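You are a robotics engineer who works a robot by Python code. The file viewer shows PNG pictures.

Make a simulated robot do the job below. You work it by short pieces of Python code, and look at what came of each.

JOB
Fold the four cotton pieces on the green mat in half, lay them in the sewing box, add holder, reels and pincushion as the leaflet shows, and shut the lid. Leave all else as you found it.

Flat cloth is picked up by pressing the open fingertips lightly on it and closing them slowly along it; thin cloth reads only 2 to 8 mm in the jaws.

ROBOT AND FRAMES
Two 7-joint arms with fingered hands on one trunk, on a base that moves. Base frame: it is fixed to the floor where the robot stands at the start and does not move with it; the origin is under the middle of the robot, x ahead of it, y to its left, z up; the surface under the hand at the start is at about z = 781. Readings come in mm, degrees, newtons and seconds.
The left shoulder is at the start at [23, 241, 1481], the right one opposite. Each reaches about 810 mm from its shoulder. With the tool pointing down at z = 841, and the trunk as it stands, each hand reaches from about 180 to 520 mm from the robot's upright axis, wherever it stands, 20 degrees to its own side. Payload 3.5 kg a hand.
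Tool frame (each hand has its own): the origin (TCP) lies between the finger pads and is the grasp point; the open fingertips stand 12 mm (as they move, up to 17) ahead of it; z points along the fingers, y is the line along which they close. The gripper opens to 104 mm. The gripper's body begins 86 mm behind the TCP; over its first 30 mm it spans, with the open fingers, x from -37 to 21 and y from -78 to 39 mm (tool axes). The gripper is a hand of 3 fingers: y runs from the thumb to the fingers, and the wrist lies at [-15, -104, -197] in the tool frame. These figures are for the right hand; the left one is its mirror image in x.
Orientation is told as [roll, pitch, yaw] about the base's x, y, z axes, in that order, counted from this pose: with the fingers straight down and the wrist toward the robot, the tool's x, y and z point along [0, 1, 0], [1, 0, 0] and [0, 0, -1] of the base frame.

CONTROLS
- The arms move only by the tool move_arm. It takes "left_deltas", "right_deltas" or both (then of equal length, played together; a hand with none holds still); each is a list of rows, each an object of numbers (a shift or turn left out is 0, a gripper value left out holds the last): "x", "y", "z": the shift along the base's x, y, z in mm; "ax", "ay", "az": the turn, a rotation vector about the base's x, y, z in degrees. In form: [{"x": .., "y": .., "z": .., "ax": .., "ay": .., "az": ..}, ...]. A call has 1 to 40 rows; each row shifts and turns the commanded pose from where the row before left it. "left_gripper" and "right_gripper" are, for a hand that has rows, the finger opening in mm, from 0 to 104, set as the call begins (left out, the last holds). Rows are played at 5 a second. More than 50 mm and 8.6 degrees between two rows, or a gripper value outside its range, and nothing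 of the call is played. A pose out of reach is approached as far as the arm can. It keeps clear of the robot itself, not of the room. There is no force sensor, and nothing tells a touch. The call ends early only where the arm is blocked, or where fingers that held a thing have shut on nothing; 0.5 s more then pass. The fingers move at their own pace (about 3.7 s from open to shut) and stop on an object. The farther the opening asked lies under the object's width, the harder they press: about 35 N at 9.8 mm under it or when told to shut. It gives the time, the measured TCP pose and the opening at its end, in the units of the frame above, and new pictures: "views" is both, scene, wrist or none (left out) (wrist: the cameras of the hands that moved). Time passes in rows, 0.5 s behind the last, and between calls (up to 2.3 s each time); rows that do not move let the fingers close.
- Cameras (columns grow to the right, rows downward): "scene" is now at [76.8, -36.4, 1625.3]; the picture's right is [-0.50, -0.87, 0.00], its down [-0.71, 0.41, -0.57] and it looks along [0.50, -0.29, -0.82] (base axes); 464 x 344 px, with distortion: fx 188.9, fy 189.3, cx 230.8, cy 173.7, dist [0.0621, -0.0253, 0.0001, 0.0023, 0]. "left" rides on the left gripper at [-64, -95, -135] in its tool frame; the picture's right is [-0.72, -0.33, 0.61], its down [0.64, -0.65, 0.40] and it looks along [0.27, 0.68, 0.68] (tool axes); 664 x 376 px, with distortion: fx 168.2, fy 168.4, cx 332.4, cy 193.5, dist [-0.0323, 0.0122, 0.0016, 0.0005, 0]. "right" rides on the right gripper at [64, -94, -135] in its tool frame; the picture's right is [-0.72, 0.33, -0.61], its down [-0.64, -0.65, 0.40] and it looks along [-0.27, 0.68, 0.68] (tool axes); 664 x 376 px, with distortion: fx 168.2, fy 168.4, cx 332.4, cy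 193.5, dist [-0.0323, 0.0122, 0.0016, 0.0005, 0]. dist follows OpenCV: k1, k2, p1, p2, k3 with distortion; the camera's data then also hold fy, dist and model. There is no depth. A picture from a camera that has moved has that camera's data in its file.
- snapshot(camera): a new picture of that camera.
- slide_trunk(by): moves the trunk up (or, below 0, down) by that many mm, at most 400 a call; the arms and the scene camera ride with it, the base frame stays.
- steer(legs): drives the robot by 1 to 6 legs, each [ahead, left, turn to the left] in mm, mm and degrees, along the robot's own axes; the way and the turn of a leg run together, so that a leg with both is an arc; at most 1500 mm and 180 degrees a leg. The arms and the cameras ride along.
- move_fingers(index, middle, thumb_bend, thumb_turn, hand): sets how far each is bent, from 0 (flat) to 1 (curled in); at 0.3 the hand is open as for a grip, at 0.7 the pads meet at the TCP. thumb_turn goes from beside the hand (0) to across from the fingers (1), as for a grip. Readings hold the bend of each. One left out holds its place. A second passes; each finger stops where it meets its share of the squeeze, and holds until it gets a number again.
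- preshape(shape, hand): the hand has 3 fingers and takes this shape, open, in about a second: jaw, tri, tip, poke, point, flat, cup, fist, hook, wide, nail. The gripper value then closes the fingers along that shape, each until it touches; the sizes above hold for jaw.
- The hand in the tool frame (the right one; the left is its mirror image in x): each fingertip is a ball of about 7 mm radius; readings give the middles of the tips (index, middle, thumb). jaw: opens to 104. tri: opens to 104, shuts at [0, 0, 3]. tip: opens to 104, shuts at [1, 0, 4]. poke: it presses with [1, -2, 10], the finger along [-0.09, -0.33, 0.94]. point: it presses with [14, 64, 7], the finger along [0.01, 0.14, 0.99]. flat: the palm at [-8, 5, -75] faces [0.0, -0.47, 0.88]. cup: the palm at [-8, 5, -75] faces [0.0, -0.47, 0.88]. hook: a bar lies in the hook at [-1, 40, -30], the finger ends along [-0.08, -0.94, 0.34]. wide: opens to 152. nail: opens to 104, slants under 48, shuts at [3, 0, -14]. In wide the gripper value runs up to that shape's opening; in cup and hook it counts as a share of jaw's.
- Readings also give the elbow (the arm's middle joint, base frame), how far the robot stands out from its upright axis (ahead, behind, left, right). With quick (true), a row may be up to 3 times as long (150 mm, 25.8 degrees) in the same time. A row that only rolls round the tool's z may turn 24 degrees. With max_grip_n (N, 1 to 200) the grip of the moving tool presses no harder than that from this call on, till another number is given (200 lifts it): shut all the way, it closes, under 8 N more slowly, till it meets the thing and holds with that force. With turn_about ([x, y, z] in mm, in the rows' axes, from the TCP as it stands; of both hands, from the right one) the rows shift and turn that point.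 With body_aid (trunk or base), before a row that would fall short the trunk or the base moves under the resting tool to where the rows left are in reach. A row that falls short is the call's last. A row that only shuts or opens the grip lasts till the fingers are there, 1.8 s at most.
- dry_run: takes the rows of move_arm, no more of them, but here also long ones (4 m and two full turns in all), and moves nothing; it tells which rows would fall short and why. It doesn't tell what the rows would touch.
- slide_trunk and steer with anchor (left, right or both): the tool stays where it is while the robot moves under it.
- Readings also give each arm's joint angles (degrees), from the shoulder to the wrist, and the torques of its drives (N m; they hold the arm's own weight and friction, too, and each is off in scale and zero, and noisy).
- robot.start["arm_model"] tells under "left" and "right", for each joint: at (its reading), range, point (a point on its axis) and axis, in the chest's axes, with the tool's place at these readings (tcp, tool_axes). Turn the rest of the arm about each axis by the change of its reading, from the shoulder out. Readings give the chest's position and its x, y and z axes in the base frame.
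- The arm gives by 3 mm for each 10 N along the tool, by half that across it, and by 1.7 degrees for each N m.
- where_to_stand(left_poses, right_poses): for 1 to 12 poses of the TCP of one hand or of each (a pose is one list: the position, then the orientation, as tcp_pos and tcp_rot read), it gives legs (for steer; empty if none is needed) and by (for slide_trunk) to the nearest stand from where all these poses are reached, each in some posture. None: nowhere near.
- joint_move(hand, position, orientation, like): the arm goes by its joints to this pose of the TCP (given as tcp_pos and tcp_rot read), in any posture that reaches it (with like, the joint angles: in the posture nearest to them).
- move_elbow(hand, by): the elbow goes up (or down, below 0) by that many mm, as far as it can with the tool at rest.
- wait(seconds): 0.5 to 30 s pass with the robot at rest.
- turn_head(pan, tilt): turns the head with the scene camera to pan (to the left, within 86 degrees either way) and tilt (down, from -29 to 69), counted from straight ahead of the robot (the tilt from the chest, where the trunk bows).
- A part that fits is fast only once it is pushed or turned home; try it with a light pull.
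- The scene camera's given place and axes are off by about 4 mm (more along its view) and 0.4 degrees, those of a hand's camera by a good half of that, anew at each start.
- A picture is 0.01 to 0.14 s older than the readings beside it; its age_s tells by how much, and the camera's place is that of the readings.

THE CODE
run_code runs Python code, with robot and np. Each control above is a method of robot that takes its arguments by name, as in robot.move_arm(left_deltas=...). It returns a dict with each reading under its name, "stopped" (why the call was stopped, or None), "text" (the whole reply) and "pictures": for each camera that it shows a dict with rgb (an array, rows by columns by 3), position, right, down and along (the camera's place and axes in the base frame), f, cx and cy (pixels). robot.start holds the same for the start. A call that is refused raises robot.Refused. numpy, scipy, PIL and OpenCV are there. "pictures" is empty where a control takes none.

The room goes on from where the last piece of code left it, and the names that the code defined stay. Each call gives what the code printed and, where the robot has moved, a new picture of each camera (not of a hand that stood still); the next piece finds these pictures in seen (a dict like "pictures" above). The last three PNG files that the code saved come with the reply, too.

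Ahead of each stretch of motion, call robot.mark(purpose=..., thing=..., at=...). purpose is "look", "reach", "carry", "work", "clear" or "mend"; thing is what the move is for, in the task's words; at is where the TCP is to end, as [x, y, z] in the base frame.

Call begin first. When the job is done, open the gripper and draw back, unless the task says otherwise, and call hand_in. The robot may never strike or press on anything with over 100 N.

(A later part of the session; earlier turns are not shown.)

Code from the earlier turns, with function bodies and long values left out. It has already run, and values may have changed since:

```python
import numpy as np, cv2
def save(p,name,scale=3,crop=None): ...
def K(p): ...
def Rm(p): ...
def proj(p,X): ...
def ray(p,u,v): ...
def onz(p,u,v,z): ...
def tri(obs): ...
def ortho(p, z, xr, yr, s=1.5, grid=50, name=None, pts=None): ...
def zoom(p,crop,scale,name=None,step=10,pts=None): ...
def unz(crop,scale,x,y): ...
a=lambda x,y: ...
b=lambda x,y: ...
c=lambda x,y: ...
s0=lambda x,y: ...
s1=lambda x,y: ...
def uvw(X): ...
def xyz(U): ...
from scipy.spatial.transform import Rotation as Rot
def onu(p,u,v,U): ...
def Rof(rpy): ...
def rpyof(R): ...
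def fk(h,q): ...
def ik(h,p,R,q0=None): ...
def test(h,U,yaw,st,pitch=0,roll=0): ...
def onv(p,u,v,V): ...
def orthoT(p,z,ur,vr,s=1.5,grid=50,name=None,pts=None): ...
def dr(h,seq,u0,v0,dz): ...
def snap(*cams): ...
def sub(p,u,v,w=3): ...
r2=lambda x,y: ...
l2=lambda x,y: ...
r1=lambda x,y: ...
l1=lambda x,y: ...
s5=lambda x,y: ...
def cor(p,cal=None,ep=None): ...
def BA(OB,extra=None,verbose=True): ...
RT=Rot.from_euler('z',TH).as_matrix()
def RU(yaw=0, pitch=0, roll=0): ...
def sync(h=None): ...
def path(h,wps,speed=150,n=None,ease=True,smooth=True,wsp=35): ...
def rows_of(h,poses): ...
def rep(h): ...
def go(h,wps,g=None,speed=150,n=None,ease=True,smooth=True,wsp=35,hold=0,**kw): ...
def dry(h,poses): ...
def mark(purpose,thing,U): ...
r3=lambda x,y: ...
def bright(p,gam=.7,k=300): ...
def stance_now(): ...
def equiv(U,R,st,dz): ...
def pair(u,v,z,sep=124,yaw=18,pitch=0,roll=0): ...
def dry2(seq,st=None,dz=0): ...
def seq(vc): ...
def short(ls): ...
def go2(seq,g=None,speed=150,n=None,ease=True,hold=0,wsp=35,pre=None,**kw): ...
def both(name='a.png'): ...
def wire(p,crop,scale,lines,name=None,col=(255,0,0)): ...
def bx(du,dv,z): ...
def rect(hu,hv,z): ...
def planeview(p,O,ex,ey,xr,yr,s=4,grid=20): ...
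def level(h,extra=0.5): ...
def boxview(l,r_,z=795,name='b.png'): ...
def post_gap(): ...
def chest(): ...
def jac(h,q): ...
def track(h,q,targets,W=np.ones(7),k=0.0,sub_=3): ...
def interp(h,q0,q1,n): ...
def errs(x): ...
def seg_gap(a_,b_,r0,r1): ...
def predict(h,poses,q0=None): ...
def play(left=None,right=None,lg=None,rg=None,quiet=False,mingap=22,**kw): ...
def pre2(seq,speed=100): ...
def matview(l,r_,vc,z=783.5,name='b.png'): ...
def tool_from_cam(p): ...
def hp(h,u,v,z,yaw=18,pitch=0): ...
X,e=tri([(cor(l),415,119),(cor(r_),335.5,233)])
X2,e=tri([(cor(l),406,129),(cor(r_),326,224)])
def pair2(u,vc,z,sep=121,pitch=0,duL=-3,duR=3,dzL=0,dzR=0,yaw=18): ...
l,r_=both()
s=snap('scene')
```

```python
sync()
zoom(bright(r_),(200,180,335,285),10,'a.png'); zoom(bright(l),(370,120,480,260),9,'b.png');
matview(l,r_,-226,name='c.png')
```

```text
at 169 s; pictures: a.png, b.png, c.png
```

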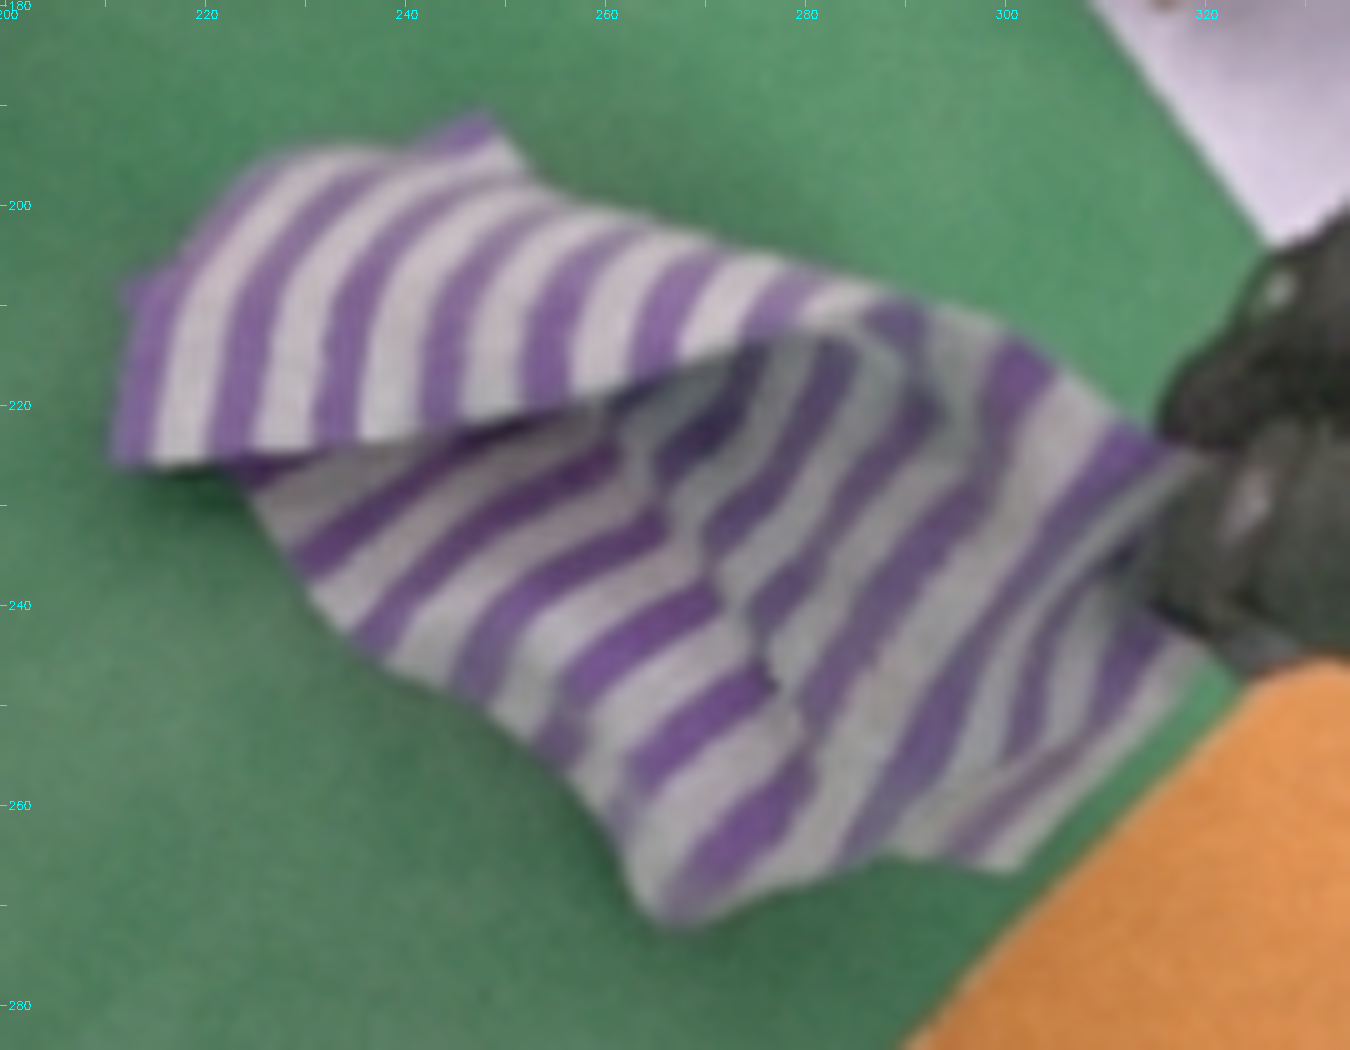

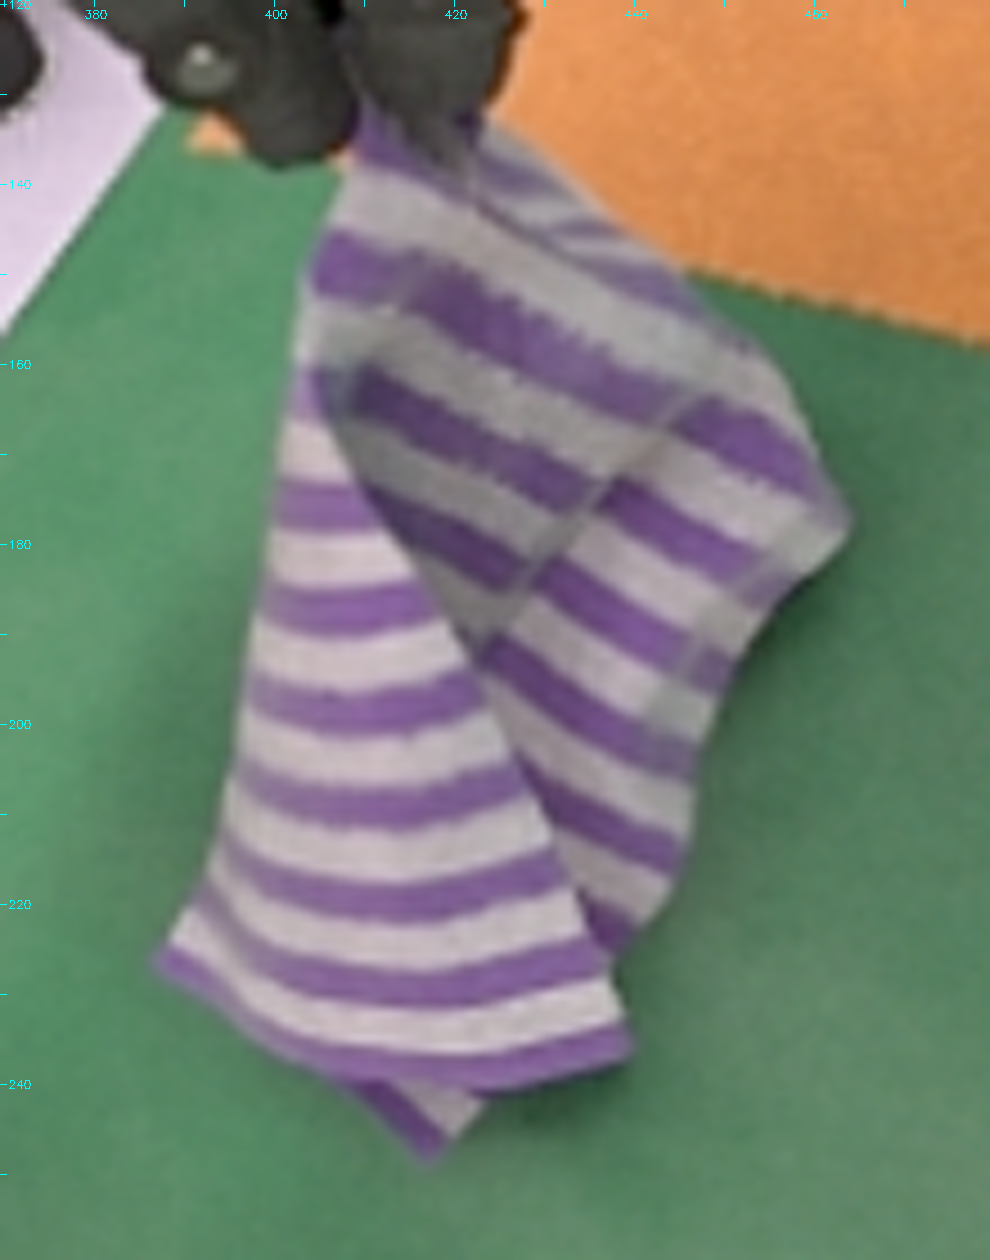

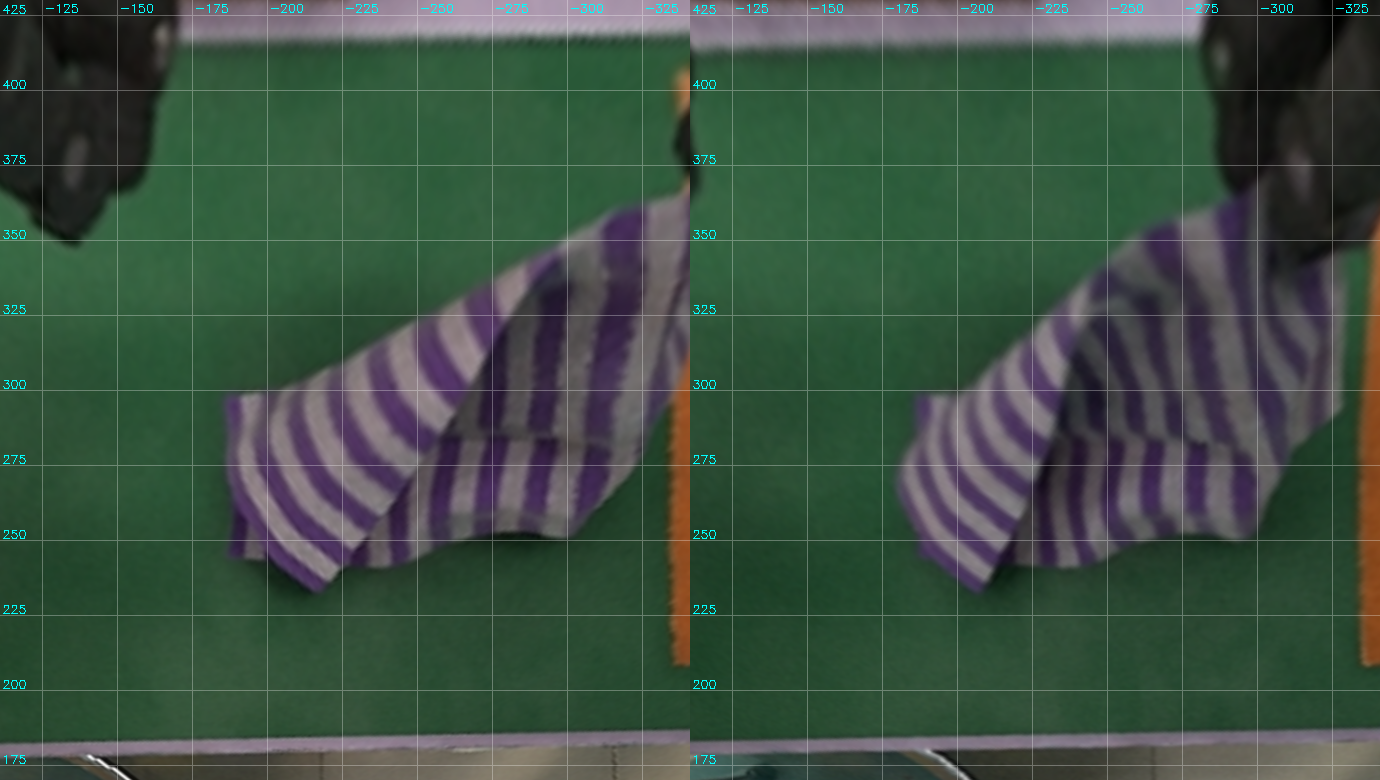

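```python
cl,cr=cor(l),cor(r_)
def T2(a,b,nm=''):
    X,e=tri([(cl,*a),(cr,*b)]); print(nm,uvw(X).round(1),e); return uvw(X)
fl=lambda x,y: (370+x/9-.5,120+y/9-.5); fr=lambda x,y:(200+x/10-.5,180+y/10-.5)
C=T2(fl(634,1052),fr(108,465),'C')
T2(fl(592,958),fr(228,456),'s2'); T2(fl(555,868),fr(335,443),'s3'); T2(fl(517,778),fr(443,428),'s4'); T2(fl(476,688),fr(548,408),'s5'); T2(fl(428,597),fr(655,375),'s6');T2(fl(368,497),fr(762,338),'s7')
T2(fl(150,957),fr(487,108),'FL'); T2(fl(430,1165),fr(118,290),'NL'); T2(fl(852,520),fr(675,932),'nearmid')
T2(fl(440,1092),fr(160,295),'edge20')
```

```text
C [ 223.9 -213.6  818.5] [array([-0.1, -0.1]), array([-0.1,  0.1])]
s2 [ 232.  -220.1  824.7] [array([-0.1, -0.1]), array([-0.1,  0.1])]
s3 [ 238.4 -225.9  834. ] [array([-0., -0.]), array([-0.,  0.])]
s4 [ 244.8 -231.6  843.2] [array([-0., -0.]), array([-0.,  0.])]
s5 [ 250.7 -236.6  853.6] [array([ 0., -0.]), array([-0.,  0.])]
s6 [ 256.3 -240.7  865.7] [array([-0.1, -0.1]), array([-0.1,  0.1])]
s7 [ 261.5 -244.2  879.3] [array([0.4, 0.2]), array([ 0.4, -0.3])]
FL [ 297.3 -187.2  786.8] [array([ 0., -0.]), array([ 0., -0.])]
NL [ 244.7 -187.2  781.8] [array([0.1, 0. ]), array([ 0.1, -0. ])]
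nearmid [ 247.8 -297.   794.7] [array([-0., -0.]), array([-0.,  0.])]
edge20 [ 241.6 -196.4  806.6] [array([0.3, 0.2]), array([ 0.3, -0.2])]
at 169 s; pictures: none, as the robot has not moved
```

```python
def hr(h,u,v,z,yaw=18,pitch=0,roll=0):
    s_=-1 if h=='left' else 1
    return ([u,v,z],Rot.from_rotvec(xyz([0,-pitch,0]),degrees=True).as_matrix()@Rot.from_rotvec(xyz([roll,0,0]),degrees=True).as_matrix()@RU(s_*yaw,0,0))
Rw=[hr('right',280,-315,880,18,0,-9),hr('right',268,-338,848,18,0,-16)]
Lw=[hr('left',262,-172,885,18,0,-8),hr('left',250,-190,865,18,0,-16)]
seq=list(zip(Lw,Rw)); pre2(seq); print(go2(seq,speed=70,dry=True))
```

```text
gap [40, 39, 44] last elbow [-105. -304. 1026.] [-11.  28.   2. 117.  27. -65. -25.]
(8, ['every row is in reach'])
at 169 s; pictures: scene
```

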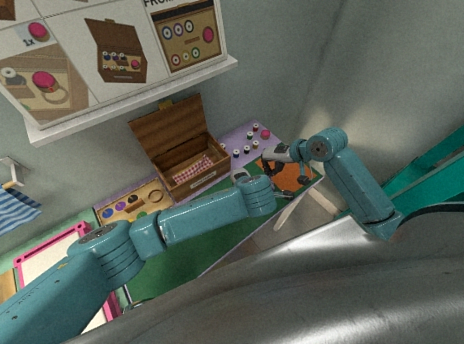

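```python
mark('mend','striped cotton piece, straighten the crease',[268,-338,848])
Ls=path('left',Lw,70,8); Rs=path('right',Rw,70,8)
q=play(left=Ls,right=Rs,lg=60)
l,r_=both(); matview(l,r_,-250)
```

```text
post gap 39
t=171.4 left: U=[ 249.3 -190.1  864.9] err=[-0.7 -0.1 -0.1] rot_err=[0.2 0.1 0.1] w=58.6 elbowU=[ 227.  179. 1051.] tips=[[-6.3, 37.2, 4.1], [10.7, 37.1, 3.4], [-0.2, -38.2, 3.3]] tq=[6.64, -6.08, 3.83, 4.4, -0.64, 0.19, 0.04] q=[39.7, -9.5, -92.2, 85.8, -6.5, -81.0, 98.1] stop=None
t=171.4 right: U=[ 267.7 -337.7  847.6] err=[-0.3  0.3 -0.4] rot_err=[ 0.2 -0.1  0.1] w=0.0 elbowU=[-105. -307. 1027.] tips=[[7.4, 1.8, 4.9], [-11.2, 0.3, 5.5], [-0.3, -9.8, 4.5]] tq=[3.22, 4.51, 3.36, 4.78, 0.08, 0.52, 0.05] q=[-10.8, 29.0, 1.5, 117.2, 27.6, -64.7, -24.8] stop=None
at 171 s; pictures: scene, right, left, a.png, b.png
```

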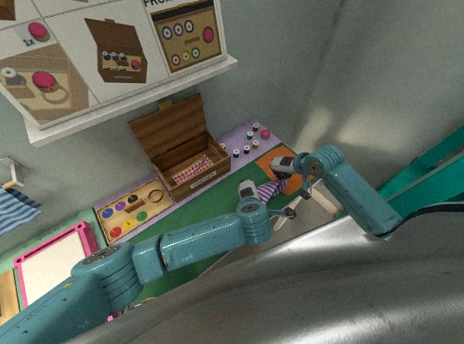

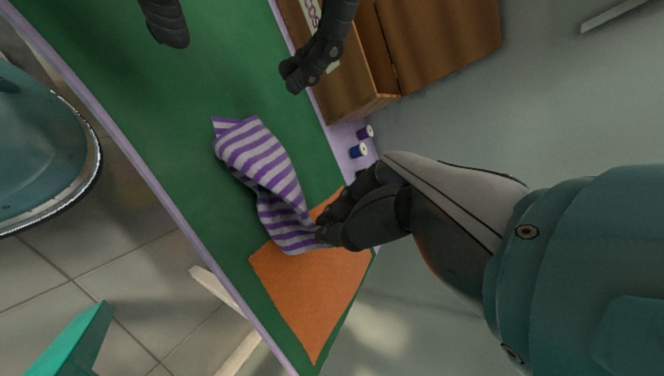

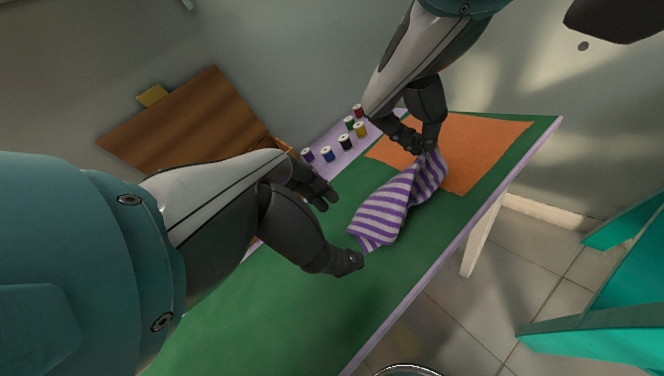

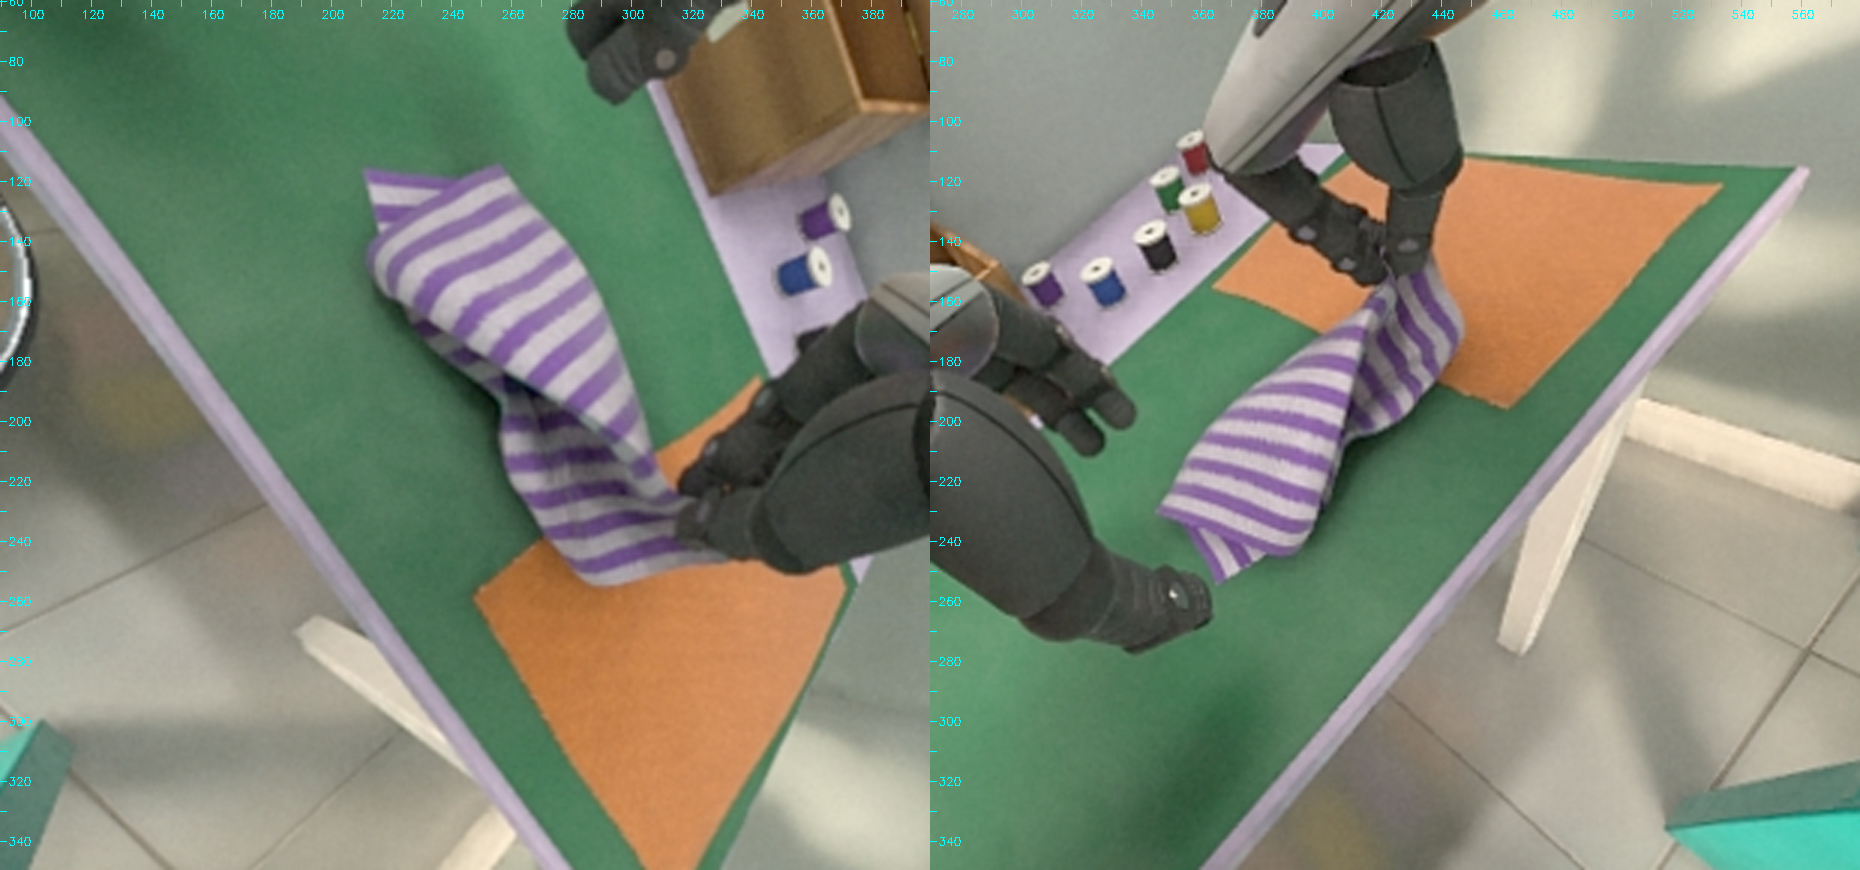

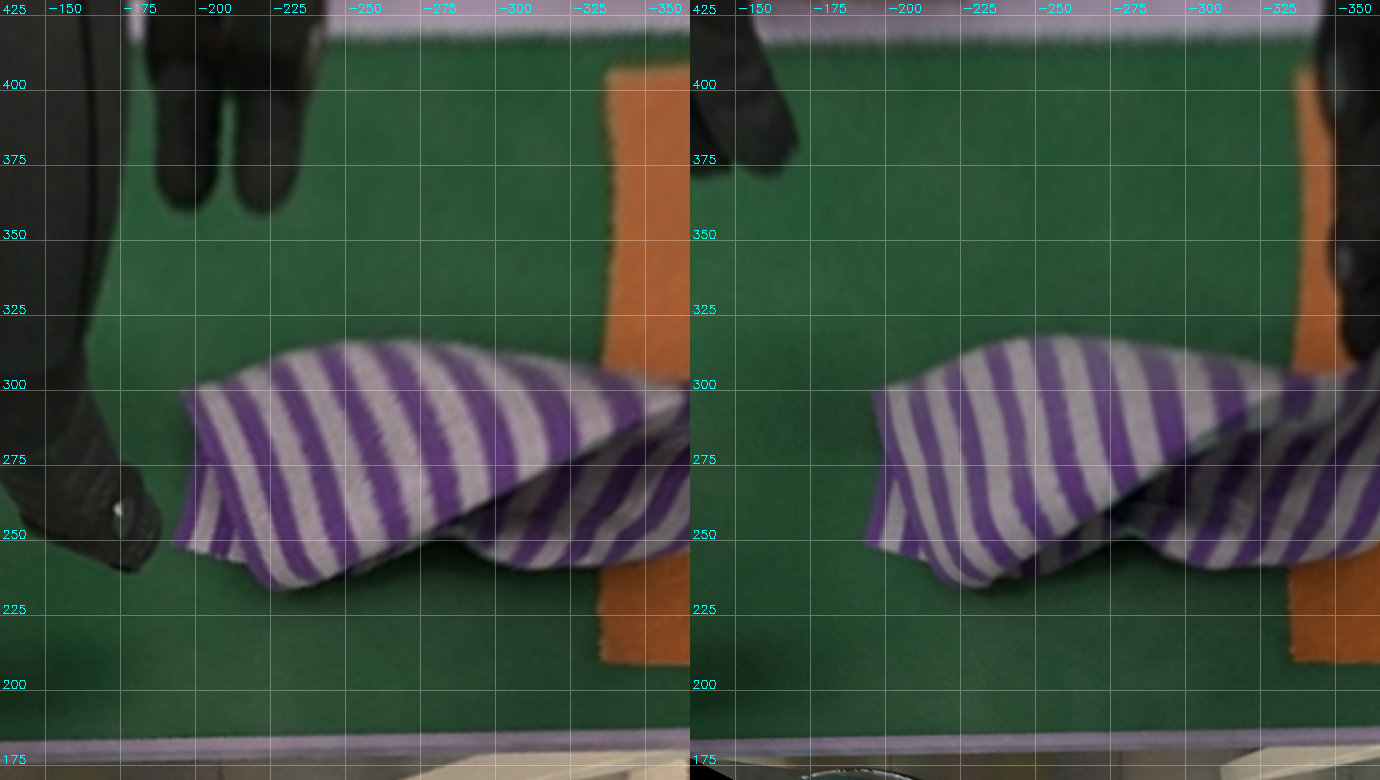

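```python
zoom(bright(r_),(200,105,335,260),8,'a.png'); zoom(bright(l),(335,140,460,265),9,'b.png');
```

```text
at 171 s; pictures: a.png, b.png
```

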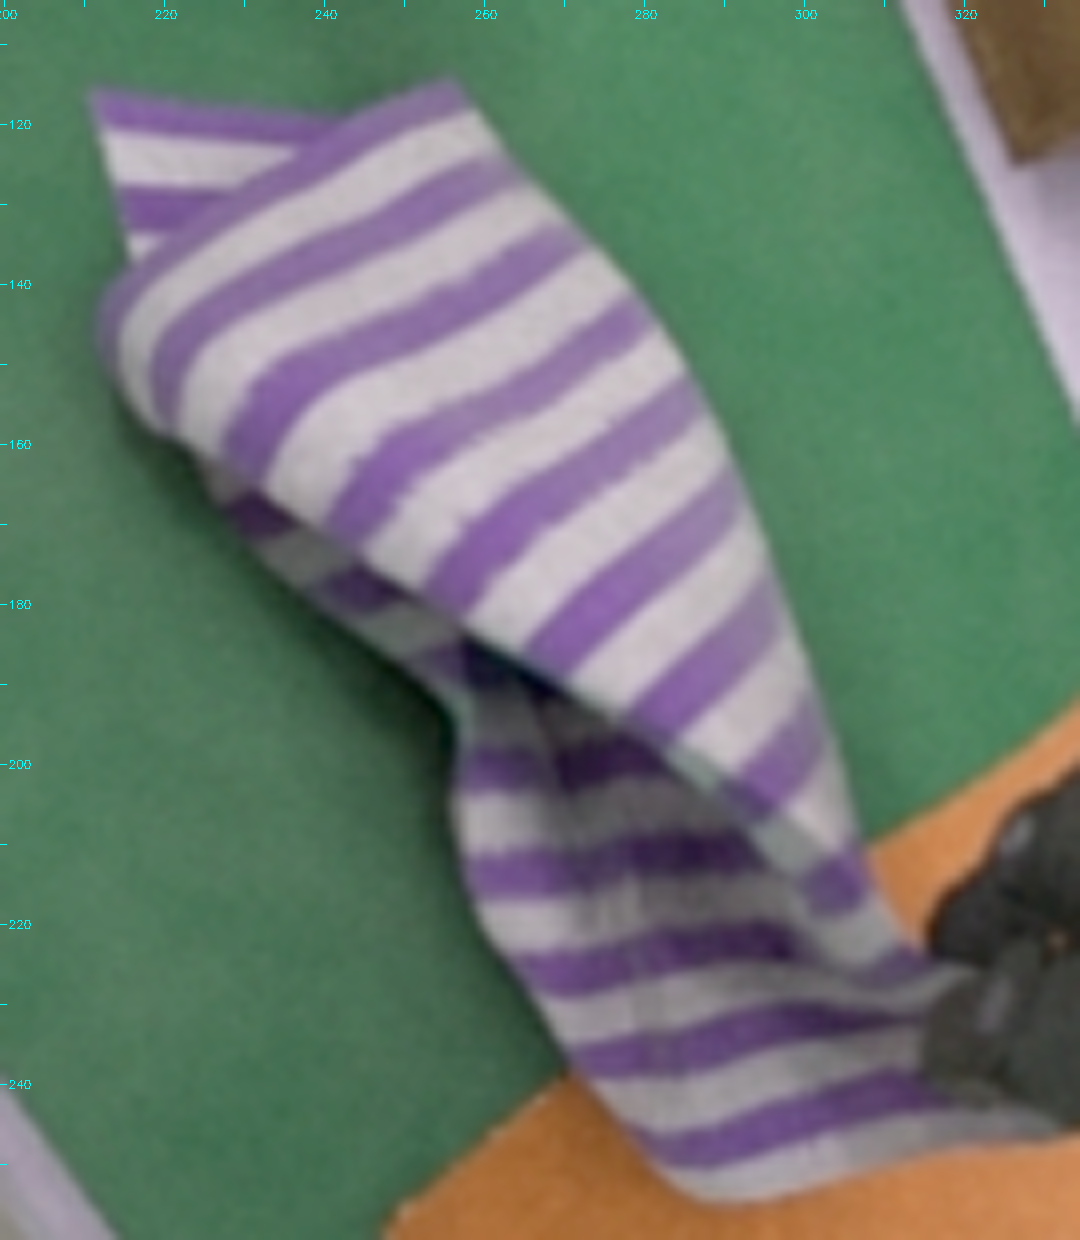

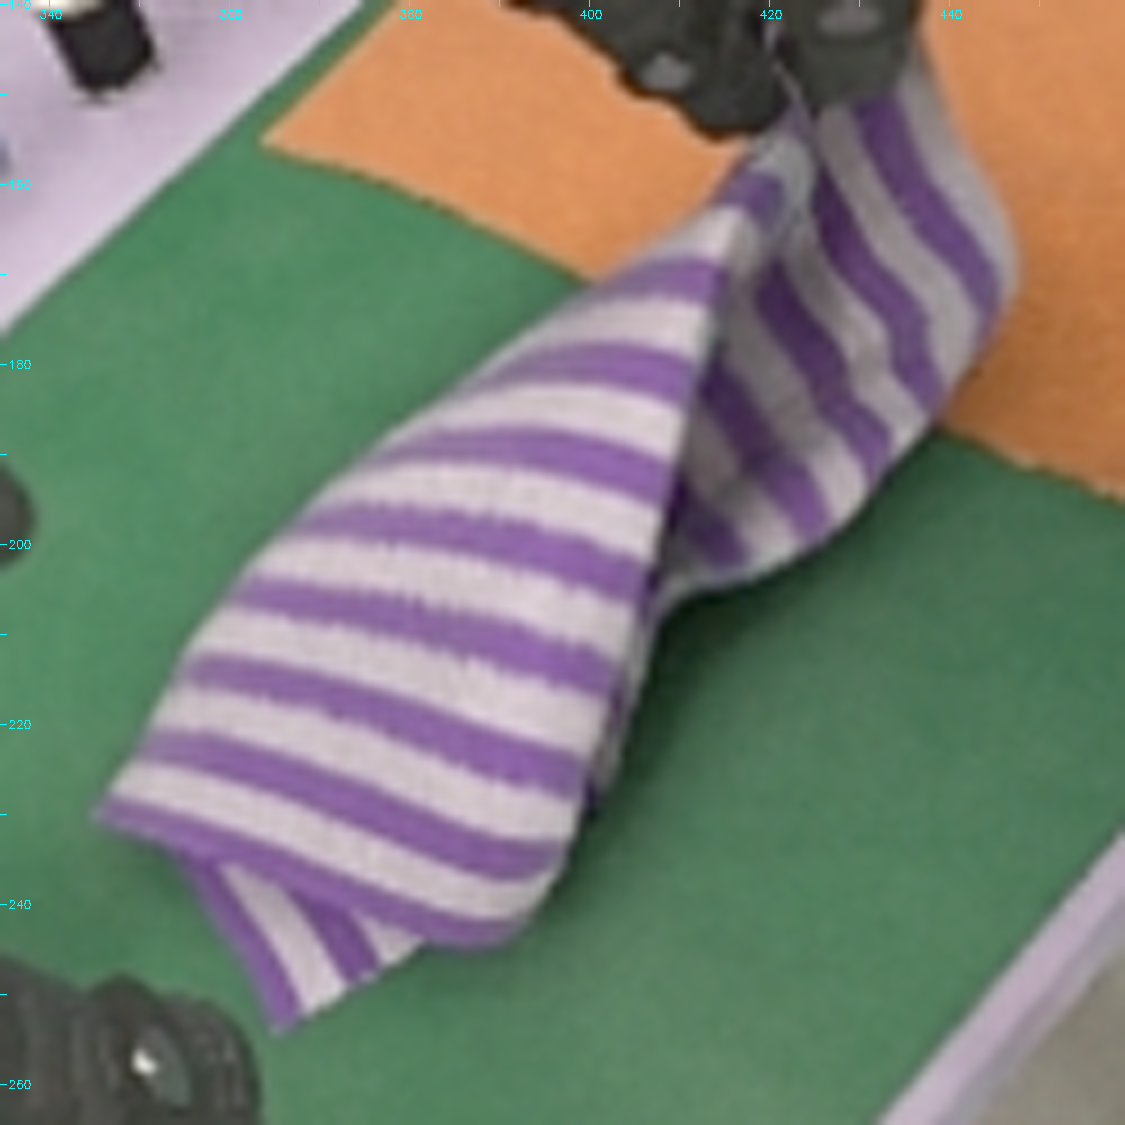

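```python
cl,cr=cor(l),cor(r_)
fl=lambda x,y: (335+x/9-.5,140+y/9-.5); fr=lambda x,y:(200+x/8-.5,105+y/8-.5)
T2(fl(95,820),fr(452,76),'FL'); T2(fl(280,1035),fr(88,90),'NL')
for nm,a,b in (('s2',(560,858),(172,435)),('s3',(585,780),(245,480)),('s4',(617,675),(343,535)),('s5',(645,575),(445,600)),('s6',(672,480),(545,665)),('s7',(695,380),(645,728)),('s8',(720,282),(755,800))):
    T2(fl(*a),fr(*b),nm)
for nm,a,b in (('f2',(152,745),(510,170)),('f3',(190,668),(575,240)),('f4',(243,590),(640,305)),('f5',(305,517),(698,392)),('f6',(378,455),(738,485)),('f7',(480,378),(775,595))):
    T2(fl(*a),fr(*b),nm)
# left edge by epipolar search
Eg=[(120,832),(200,858),(300,895),(380,928),(450,948),(490,948),(520,935)]
Er=np.array([(452,76),(380,100),(300,140),(230,190),(160,240),(110,285),(95,325),(105,380),(135,420)],float)
Ei=np.array([Er[i]+(Er[i+1]-Er[i])*t for i in range(len(Er)-1) for t in np.linspace(0,1,10)])
for a in Eg:
    res=[tri([(cl,*fl(*a)),(cr,*fr(*b))]) for b in Ei]; k=np.argmin([np.abs(z[1]).sum() for z in res]); print(a,Ei[k].round(),uvw(res[k][0]).round(1),res[k][1])
```

```text
FL [ 299.3 -195.5  783.6] [array([-0.2, -0.2]), array([-0.3,  0.1])]
NL [ 248.7 -192.4  782.4] [array([-0.1, -0.1]), array([-0.2,  0.1])]
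s2 [ 232.3 -237.7  792.9] [array([-0.1, -0.1]), array([-0.2,  0.1])]
s3 [ 233.4 -246.5  801.8] [array([-0.1, -0.1]), array([-0.1,  0.1])]
s4 [ 234.6 -257.3  814.3] [array([-0.1, -0. ]), array([-0.1,  0.1])]
s5 [ 237.5 -268.5  822.2] [array([ 0., -0.]), array([0., 0.])]
s6 [ 240.9 -279.5  828.8] [array([-0., -0.]), array([0., 0.])]
s7 [ 244.2 -290.2  836.2] [array([0.2, 0.2]), array([ 0.3, -0.1])]
s8 [ 249.6 -303.1  840.8] [array([0.1, 0.1]), array([ 0.1, -0. ])]
f2 [ 299.8 -211.5  786.4] [array([-0., -0.]), array([0., 0.])]
f3 [ 301.4 -225.1  791.9] [array([0.2, 0.2]), array([ 0.3, -0.1])]
f4 [ 297.8 -239.2  802.7] [array([-0., -0.]), array([-0.,  0.])]
f5 [ 296.2 -254.4  807.8] [array([-0.1, -0.1]), array([-0.2,  0.1])]
f6 [ 292.2 -269.2  811.5] [array([-0.1, -0.2]), array([-0.2,  0.1])]
f7 [ 281.7 -285.1  820.9] [array([-0.1, -0.1]), array([-0.2,  0.1])]
(120, 832) [420.  87.] [ 292.8 -196.9  784.6] [array([-0., -0.]), array([-0.1,  0. ])]
(200, 858) [344. 118.] [ 274.7 -202.6  790.6] [array([-0.1, -0.1]), array([-0.2,  0.1])]
(300, 895) [246. 179.] [ 257.4 -209.   791. ] [array([-0.,  0.]), array([0., 0.])]
(380, 928) [168. 234.] [ 245.7 -213.6  789.2] [array([-0., -0.]), array([0., 0.])]
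(450, 948) [108. 289.] [ 236.6 -218.4  787.9] [array([0., 0.]), array([ 0.1, -0. ])]
(490, 948) [ 97. 337.] [ 233.8 -222.7  784.9] [array([-0., -0.]), array([0., 0.])]
(520, 935) [105. 380.] [ 232.8 -227.4  783.2] [array([-0., -0.]), array([-0.,  0.])]
at 171 s; pictures: none, as the robot has not moved
```

```python
def caps(h,P,R,w=10,elbow=None):
    m=np.array([1,1,1.]) if h=='right' else np.array([-1,1,1.])
    yo=w/2+7
    C_=[((-3,yo,2),(-3,max(38,yo+8),-55),15,'fing'),((-3,max(38,yo+8),-55),(-6,25,-100),20,'fing2'),((0,-yo,2),(4,-max(22,yo),-45),11,'thumb'),((4,-max(22,yo),-45),(0,-25,-95),20,'thumb2'),
        ((-8,10,-100),(-12,-60,-152),32,'palm'),((-12,-70,-162),(-15,-104,-197),48,'wrist'),((64,-94,-135),(64,-94,-135),23,'cam'),((60,-94,-145),(0,-80,-168),9,'stalk')]
    out=[(P+R@(np.array(a)*m),P+R@(np.array(b)*m),r,n) for a,b,r,n in C_]
    if elbow is not None: out.append((P+R@(np.array([-15,-104,-197])*m),elbow,52,'forearm'))
    return out
def segd(a,b,c,d):
    t=np.linspace(0,1,13)[:,None]; A=a+(b-a)*t; B=c+(d-c)*t
    return np.linalg.norm(A[:,None]-B[None],axis=2).min()
def hh(Lp,Rp,wl=10,wr=10,el=None,er=None):
    return min((round(segd(a,b,c,d)-r1-r2),n1,n2) for a,b,r1,n1 in caps('left',*Lp,wl,el) for c,d,r2,n2 in caps('right',*Rp,wr,er))
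def chk(Ls,Rs,wl=10,wr=10,dry=True):
    n=max(len(Ls),len(Rs)); Ls=list(Ls)+[Ls[-1]]*(n-len(Ls)); Rs=list(Rs)+[Rs[-1]]*(n-len(Rs))
    oL=predict('left',Ls); oR=predict('right',Rs)
    g=[hh(a,b,wl,wr,xyz(e1[1]),xyz(e2[1])) for a,b,e1,e2 in zip(Ls,Rs,oL,oR)]
    print('n',n,'hh',min(g),[z[0] for z in g]); print('post',min(round(z[0]) for z in oR),'elbows',oL[-1][1].round(),oR[-1][1].round(),'q',oL[-1][2].round(),oR[-1][2].round())
    if dry: print([l_ for l_ in robot.dry_run(left_deltas=rows_of('left',Ls),right_deltas=rows_of('right',Rs))['text'].split('\n') if 'fingertips' not in l_])
def Rzy(z,y):
    z=np.array(z,float); z/=np.linalg.norm(z); y=np.array(y,float); y-=z*(y@z); y/=np.linalg.norm(y)
    return RT@np.array([np.cross(y,z),y,z]).T
print(np.round(Rzy([0,0,-1],[1,0,0])-RU(),3).max())
for pr_ in (pair(277,-224,800,121,18),pair(277,-224,800,112,18)):
    print(hh((xyz(pr_[0][0]),pr_[0][1]),(xyz(pr_[1][0]),pr_[1][1]),52,52))
Rw=[hr('right',272,-290,915,12,0,-14),hr('right',285,-235,975,0,0,-8),hr('right',330,-70,985,-38,0,0)]
Lw=[([250,-110,880],hr('left',0,0,0,10,8,-16)[1]),([255,-30,890],hr('left',0,0,0,0,18,-16)[1]),([270,30,900],Rzy([.5,-.35,-.79],[.65,.75,0]))]
Rs=path('right',Rw,130); Ls=path('left',Lw,130,len(Rs)); chk(Ls,Rs,60,5)
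```

```text
0.0
(11, 'cam', 'cam')
(2, 'cam', 'cam')
n 17 hh (-10, 'forearm', 'forearm') [49, 50, 53, 59, 69, 86, 105, 112, 101, 91, 81, 60, 39, 20, 7, -4, -10]
post 44 elbows [138. 298. 991.] [  34.  -90. 1005.] q [  14.    9.  -83.  114.  -45. -115.  140.] [   8.  -15.  -39.  123.  -44. -109.   38.]
["left hand would fall short: row 4, 5, 6, 7, 8, 9, 10, 11, 12 (row 4: the arm would meet the robot's body; short by 9.0 mm and 1.0 degrees; the last pose is in reach with the trunk moved by 100.0 mm; with body_aid the robot looks for a place from which the rows are in reach)"]
at 171 s; pictures: scene
```

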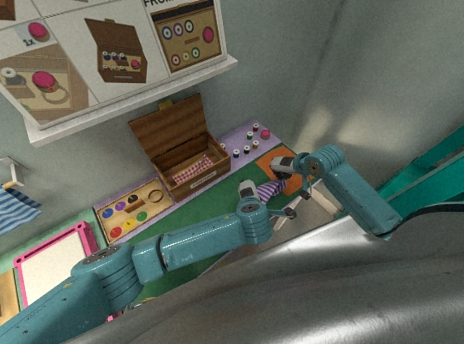

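```python
def az(a): return np.array([np.cos(np.radians(a)),np.sin(np.radians(a)),0])
def cand(A,yr,ya,th):
    d=az(224+yr-18); G=np.array(A)+30*d+[0,0,-108]
    zz=az(ya-90)*np.sin(np.radians(th))+np.array([0,0,-1])*np.cos(np.radians(th))
    return (G,Rzy(zz,az(ya))),hr('right',*A,yr,0,0)
for A in ((370,-140,985),(370,-80,985),(380,-20,985),(390,40,1000)):
  for yr in (-25,-40):
    for ya,th in ((45,35),(55,45)):
        Lg,Rg=cand(A,yr,ya,th)
        Rs=path('right',[hr('right',272,-290,915,12,0,-14),hr('right',300,-235,975,0,0,-8),Rg],130)
        Ls=path('left',[([300,-110,890],hr('left',0,0,0,10,0,-22)[1]),Lg],130,len(Rs))
        oL=predict('left',Ls); oR=predict('right',Rs)
        t=[l_ for l_ in robot.dry_run(left_deltas=rows_of('left',Ls),right_deltas=rows_of('right',Rs))['text'].split('\n') if 'fingertips' not in l_]
        print(A,yr,ya,th,len(Rs),hh(Ls[-1],Rs[-1],50,5,xyz(oL[-1][1]),xyz(oR[-1][1])),[z[:170] for z in t])
```

```text
(370, -140, 985) -25 45 35 14 (-47, 'forearm', 'forearm') ["left hand would fall short: row 13 (row 13: the arm would meet the robot's body; short by 5.0 mm and 4.0 degrees; the last pose is in reach with the trunk moved by -50.0 "]
(370, -140, 985) -25 55 45 14 (-43, 'forearm', 'forearm') ["left hand would fall short: row 13 (row 13: the arm would meet the robot's body; short by 5.0 mm and 4.0 degrees; no clear posture reaches the last pose from here; it doe"]
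(370, -140, 985) -40 45 35 16 (-50, 'forearm', 'forearm') ["left hand would fall short: row 14 (row 14: the arm would meet the robot's body; short by 3.0 mm and 3.0 degrees; the last pose is in reach with the trunk moved by -50.0 "]
(370, -140, 985) -40 55 45 16 (-47, 'forearm', 'forearm') ["left hand would fall short: row 13, 14 (row 13: the arm would meet the robot's body; short by 5.0 mm and 7.0 degrees; no clear posture reaches the last pose from here; it"]
(370, -80, 985) -25 45 35 17 (-41, 'forearm', 'forearm') ['every row is in reach']
(370, -80, 985) -25 55 45 17 (-38, 'forearm', 'forearm') ['every row is in reach']
(370, -80, 985) -40 45 35 17 (-45, 'forearm', 'forearm') ['every row is in reach']
(370, -80, 985) -40 55 45 17 (-41, 'forearm', 'forearm') ['every row is in reach']
(380, -20, 985) -25 45 35 20 (-29, 'forearm', 'forearm') ['every row is in reach']
(380, -20, 985) -25 55 45 20 (-24, 'forearm', 'forearm') ['every row is in reach']
(380, -20, 985) -40 45 35 20 (-33, 'forearm', 'forearm') ['every row is in reach']
(380, -20, 985) -40 55 45 20 (-27, 'forearm', 'forearm') ['every row is in reach']
(390, 40, 1000) -25 45 35 23 (-16, 'forearm', 'forearm') ['every row is in reach']
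(390, 40, 1000) -25 55 45 23 (-11, 'forearm', 'forearm') ['every row is in reach']
(390, 40, 1000) -40 45 35 23 (-17, 'forearm', 'forearm') ['every row is in reach']
(390, 40, 1000) -40 55 45 23 (-10, 'forearm', 'forearm') ['every row is in reach']
at 171 s; pictures: scene
```

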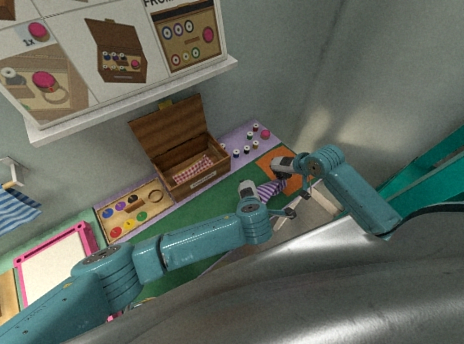

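```python
def hh(Lp,Rp,wl=10,wr=10,el=None,er=None):
    return min((round(segd(a,b,c,d)-r1-r2),n1,n2) for a,b,r1,n1 in caps('left',*Lp,wl,el) for c,d,r2,n2 in caps('right',*Rp,wr,er) if not(n1 in('forearm','wrist') and n2 in('forearm','wrist')))
A=(368,-60,985)
Lg,Rg=cand(A,-38,45,35)
Rw=[hr('right',272,-290,915,12,0,-14),hr('right',295,-235,975,0,0,-8),Rg]
Lw=[([285,-120,885],hr('left',0,0,0,12,0,-20)[1]),(Lg[0]+[-15,80,5],Lg[1])]
Rs=path('right',Rw,130); Ls=path('left',Lw,130,len(Rs)); chk(Ls,Rs,60,5)
Ls2=path('left',Lw[:1]+[Lg],130,len(Rs)); chk(Ls2,Rs,60,5)
```

```text
n 18 hh (24, 'cam', 'forearm') [49, 47, 46, 45, 46, 47, 50, 54, 51, 46, 45, 48, 53, 42, 32, 27, 25, 24]
post 44 elbows [ 181.  319. 1004.] [  65.  -85. 1016.] q [  21.   14.  -78.  113.  -31. -108.  139.] [  14.  -18.  -37.  114.  -42. -107.   40.]
["left hand would fall short: row 12, 13, 14, 15, 16 (row 12: the arm would meet the robot's body; short by 9.0 mm and 3.0 degrees; the last pose is in reach with the trunk moved by 50.0 mm; with body_aid the robot looks for a place from which the rows are in reach)"]
n 18 hh (33, 'stalk', 'forearm') [49, 48, 48, 49, 49, 46, 44, 44, 39, 36, 39, 45, 40, 35, 37, 35, 33, 33]
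post 44 elbows [ 184.  240. 1010.] [  65.  -85. 1016.] q [  25.   -0.  -77.   95.  -29. -105.  139.] [  14.  -18.  -37.  114.  -42. -107.   40.]
['every row is in reach']
at 171 s; pictures: scene
```

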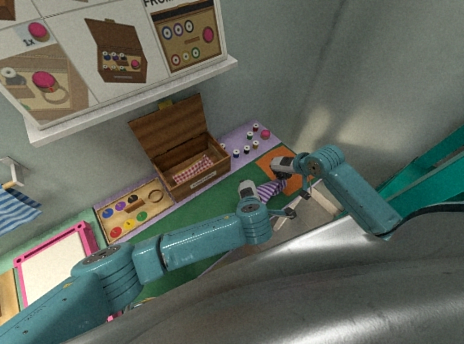

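```python
Lp=cand(A,-38,15,25)[0][1]
Lw=[([290,-120,885],hr('left',0,0,0,12,0,-20)[1]),([335,22,885],Lp)]
Ls=path('left',Lw,130,len(Rs)); chk(Ls,Rs,60,5)
t=robot.dry_run(left_deltas=rows_of('left',Ls),right_deltas=rows_of('right',Rs))['text']
if 'every row is in reach' in t:
    mark('mend','striped cotton piece, hang it free for the left hand',A)
    q=play(left=Ls+[Ls[-1]]*2,right=Rs)
    l,r_=both()
```

```text
n 18 hh (28, 'cam', 'forearm') [48, 44, 39, 33, 31, 32, 40, 45, 44, 41, 41, 44, 50, 44, 37, 32, 29, 28]
post 44 elbows [ 236.  367. 1039.] [  65.  -85. 1016.] q [ 31.  26. -80. 121. -12. -93. 118.] [  14.  -18.  -37.  114.  -42. -107.   40.]
['every row is in reach']
post gap 44
t=175.6 left: U=[334.8  21.9 885. ] err=[-0.2 -0.1  0. ] rot_err=[ 0.1 -0.2  0.1] w=58.6 elbowU=[ 239.  366. 1041.] tips=[[-6.3, 37.2, 4.1], [10.7, 37.1, 3.4], [-0.2, -38.2, 3.3]] tq=[6.37, -0.16, 3.17, 4.19, -0.66, 0.15, 0.01] q=[32.0, 25.9, -81.2, 121.1, -11.8, -92.9, 118.6] stop=None
t=175.6 right: U=[367.8 -59.5 985.1] err=[-0.2  0.5  0.1] rot_err=[ 0.1 -0.2  0. ] w=0.0 elbowU=[  94. -141. 1016.] tips=[[7.4, 1.8, 4.9], [-11.2, 0.3, 5.5], [-0.3, -9.8, 4.5]] tq=[6.96, -4.78, 1.35, 4.43, -0.34, 0.47, 0.02] q=[22.9, -7.8, -44.2, 113.8, -29.7, -115.1, 52.6] stop=None
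at 176 s; pictures: scene, right, left, a.png
```

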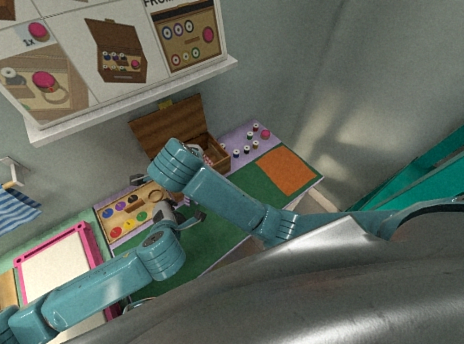

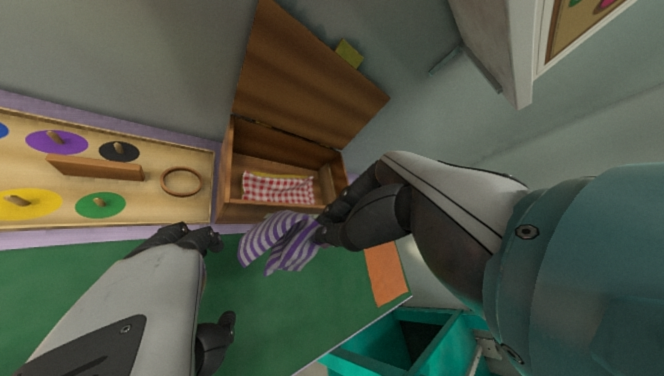

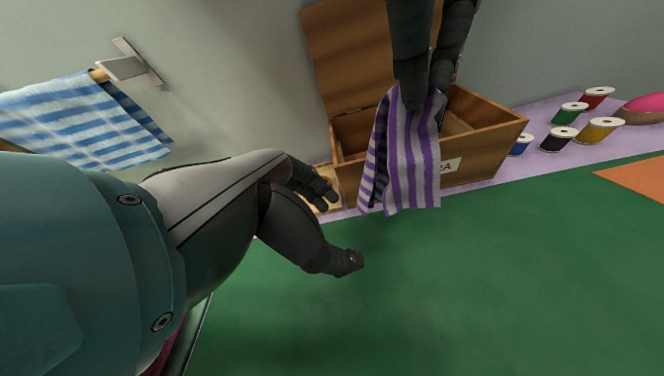

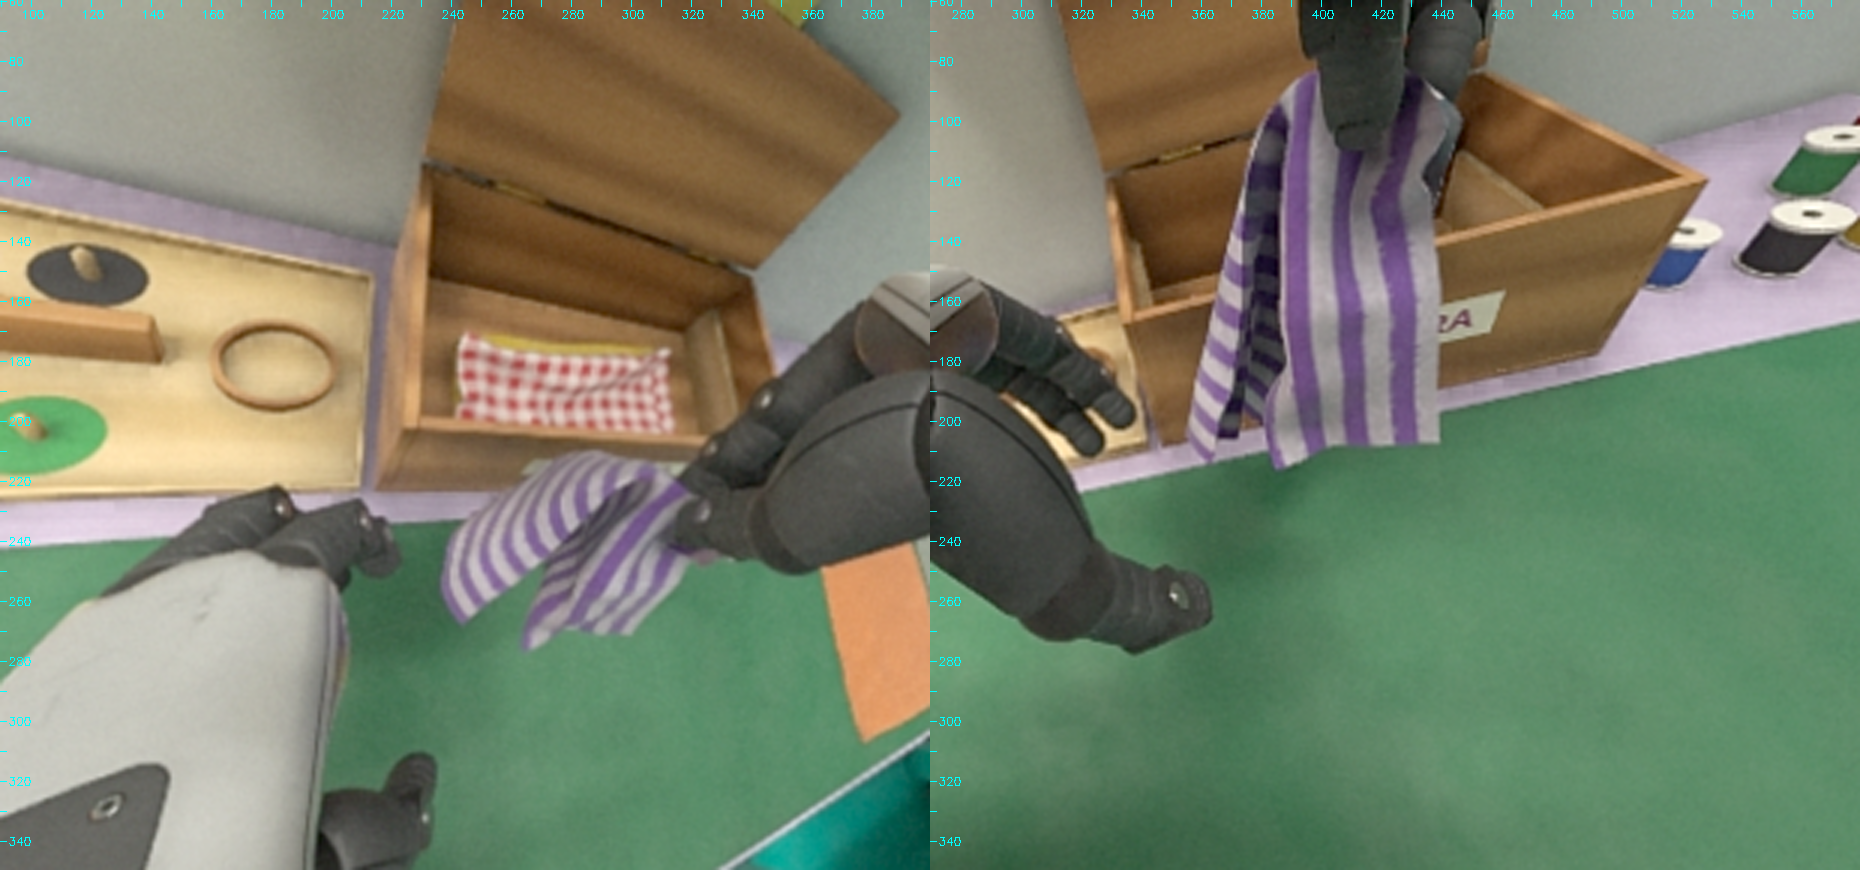

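```python
l,r_=snap('left','right'); RH_=r_
zoom(bright(r_),(228,200,338,285),12,'a.png'); zoom(bright(l),(345,75,455,225),9,'b.png');
```

```text
at 176 s; pictures: a.png, b.png
```

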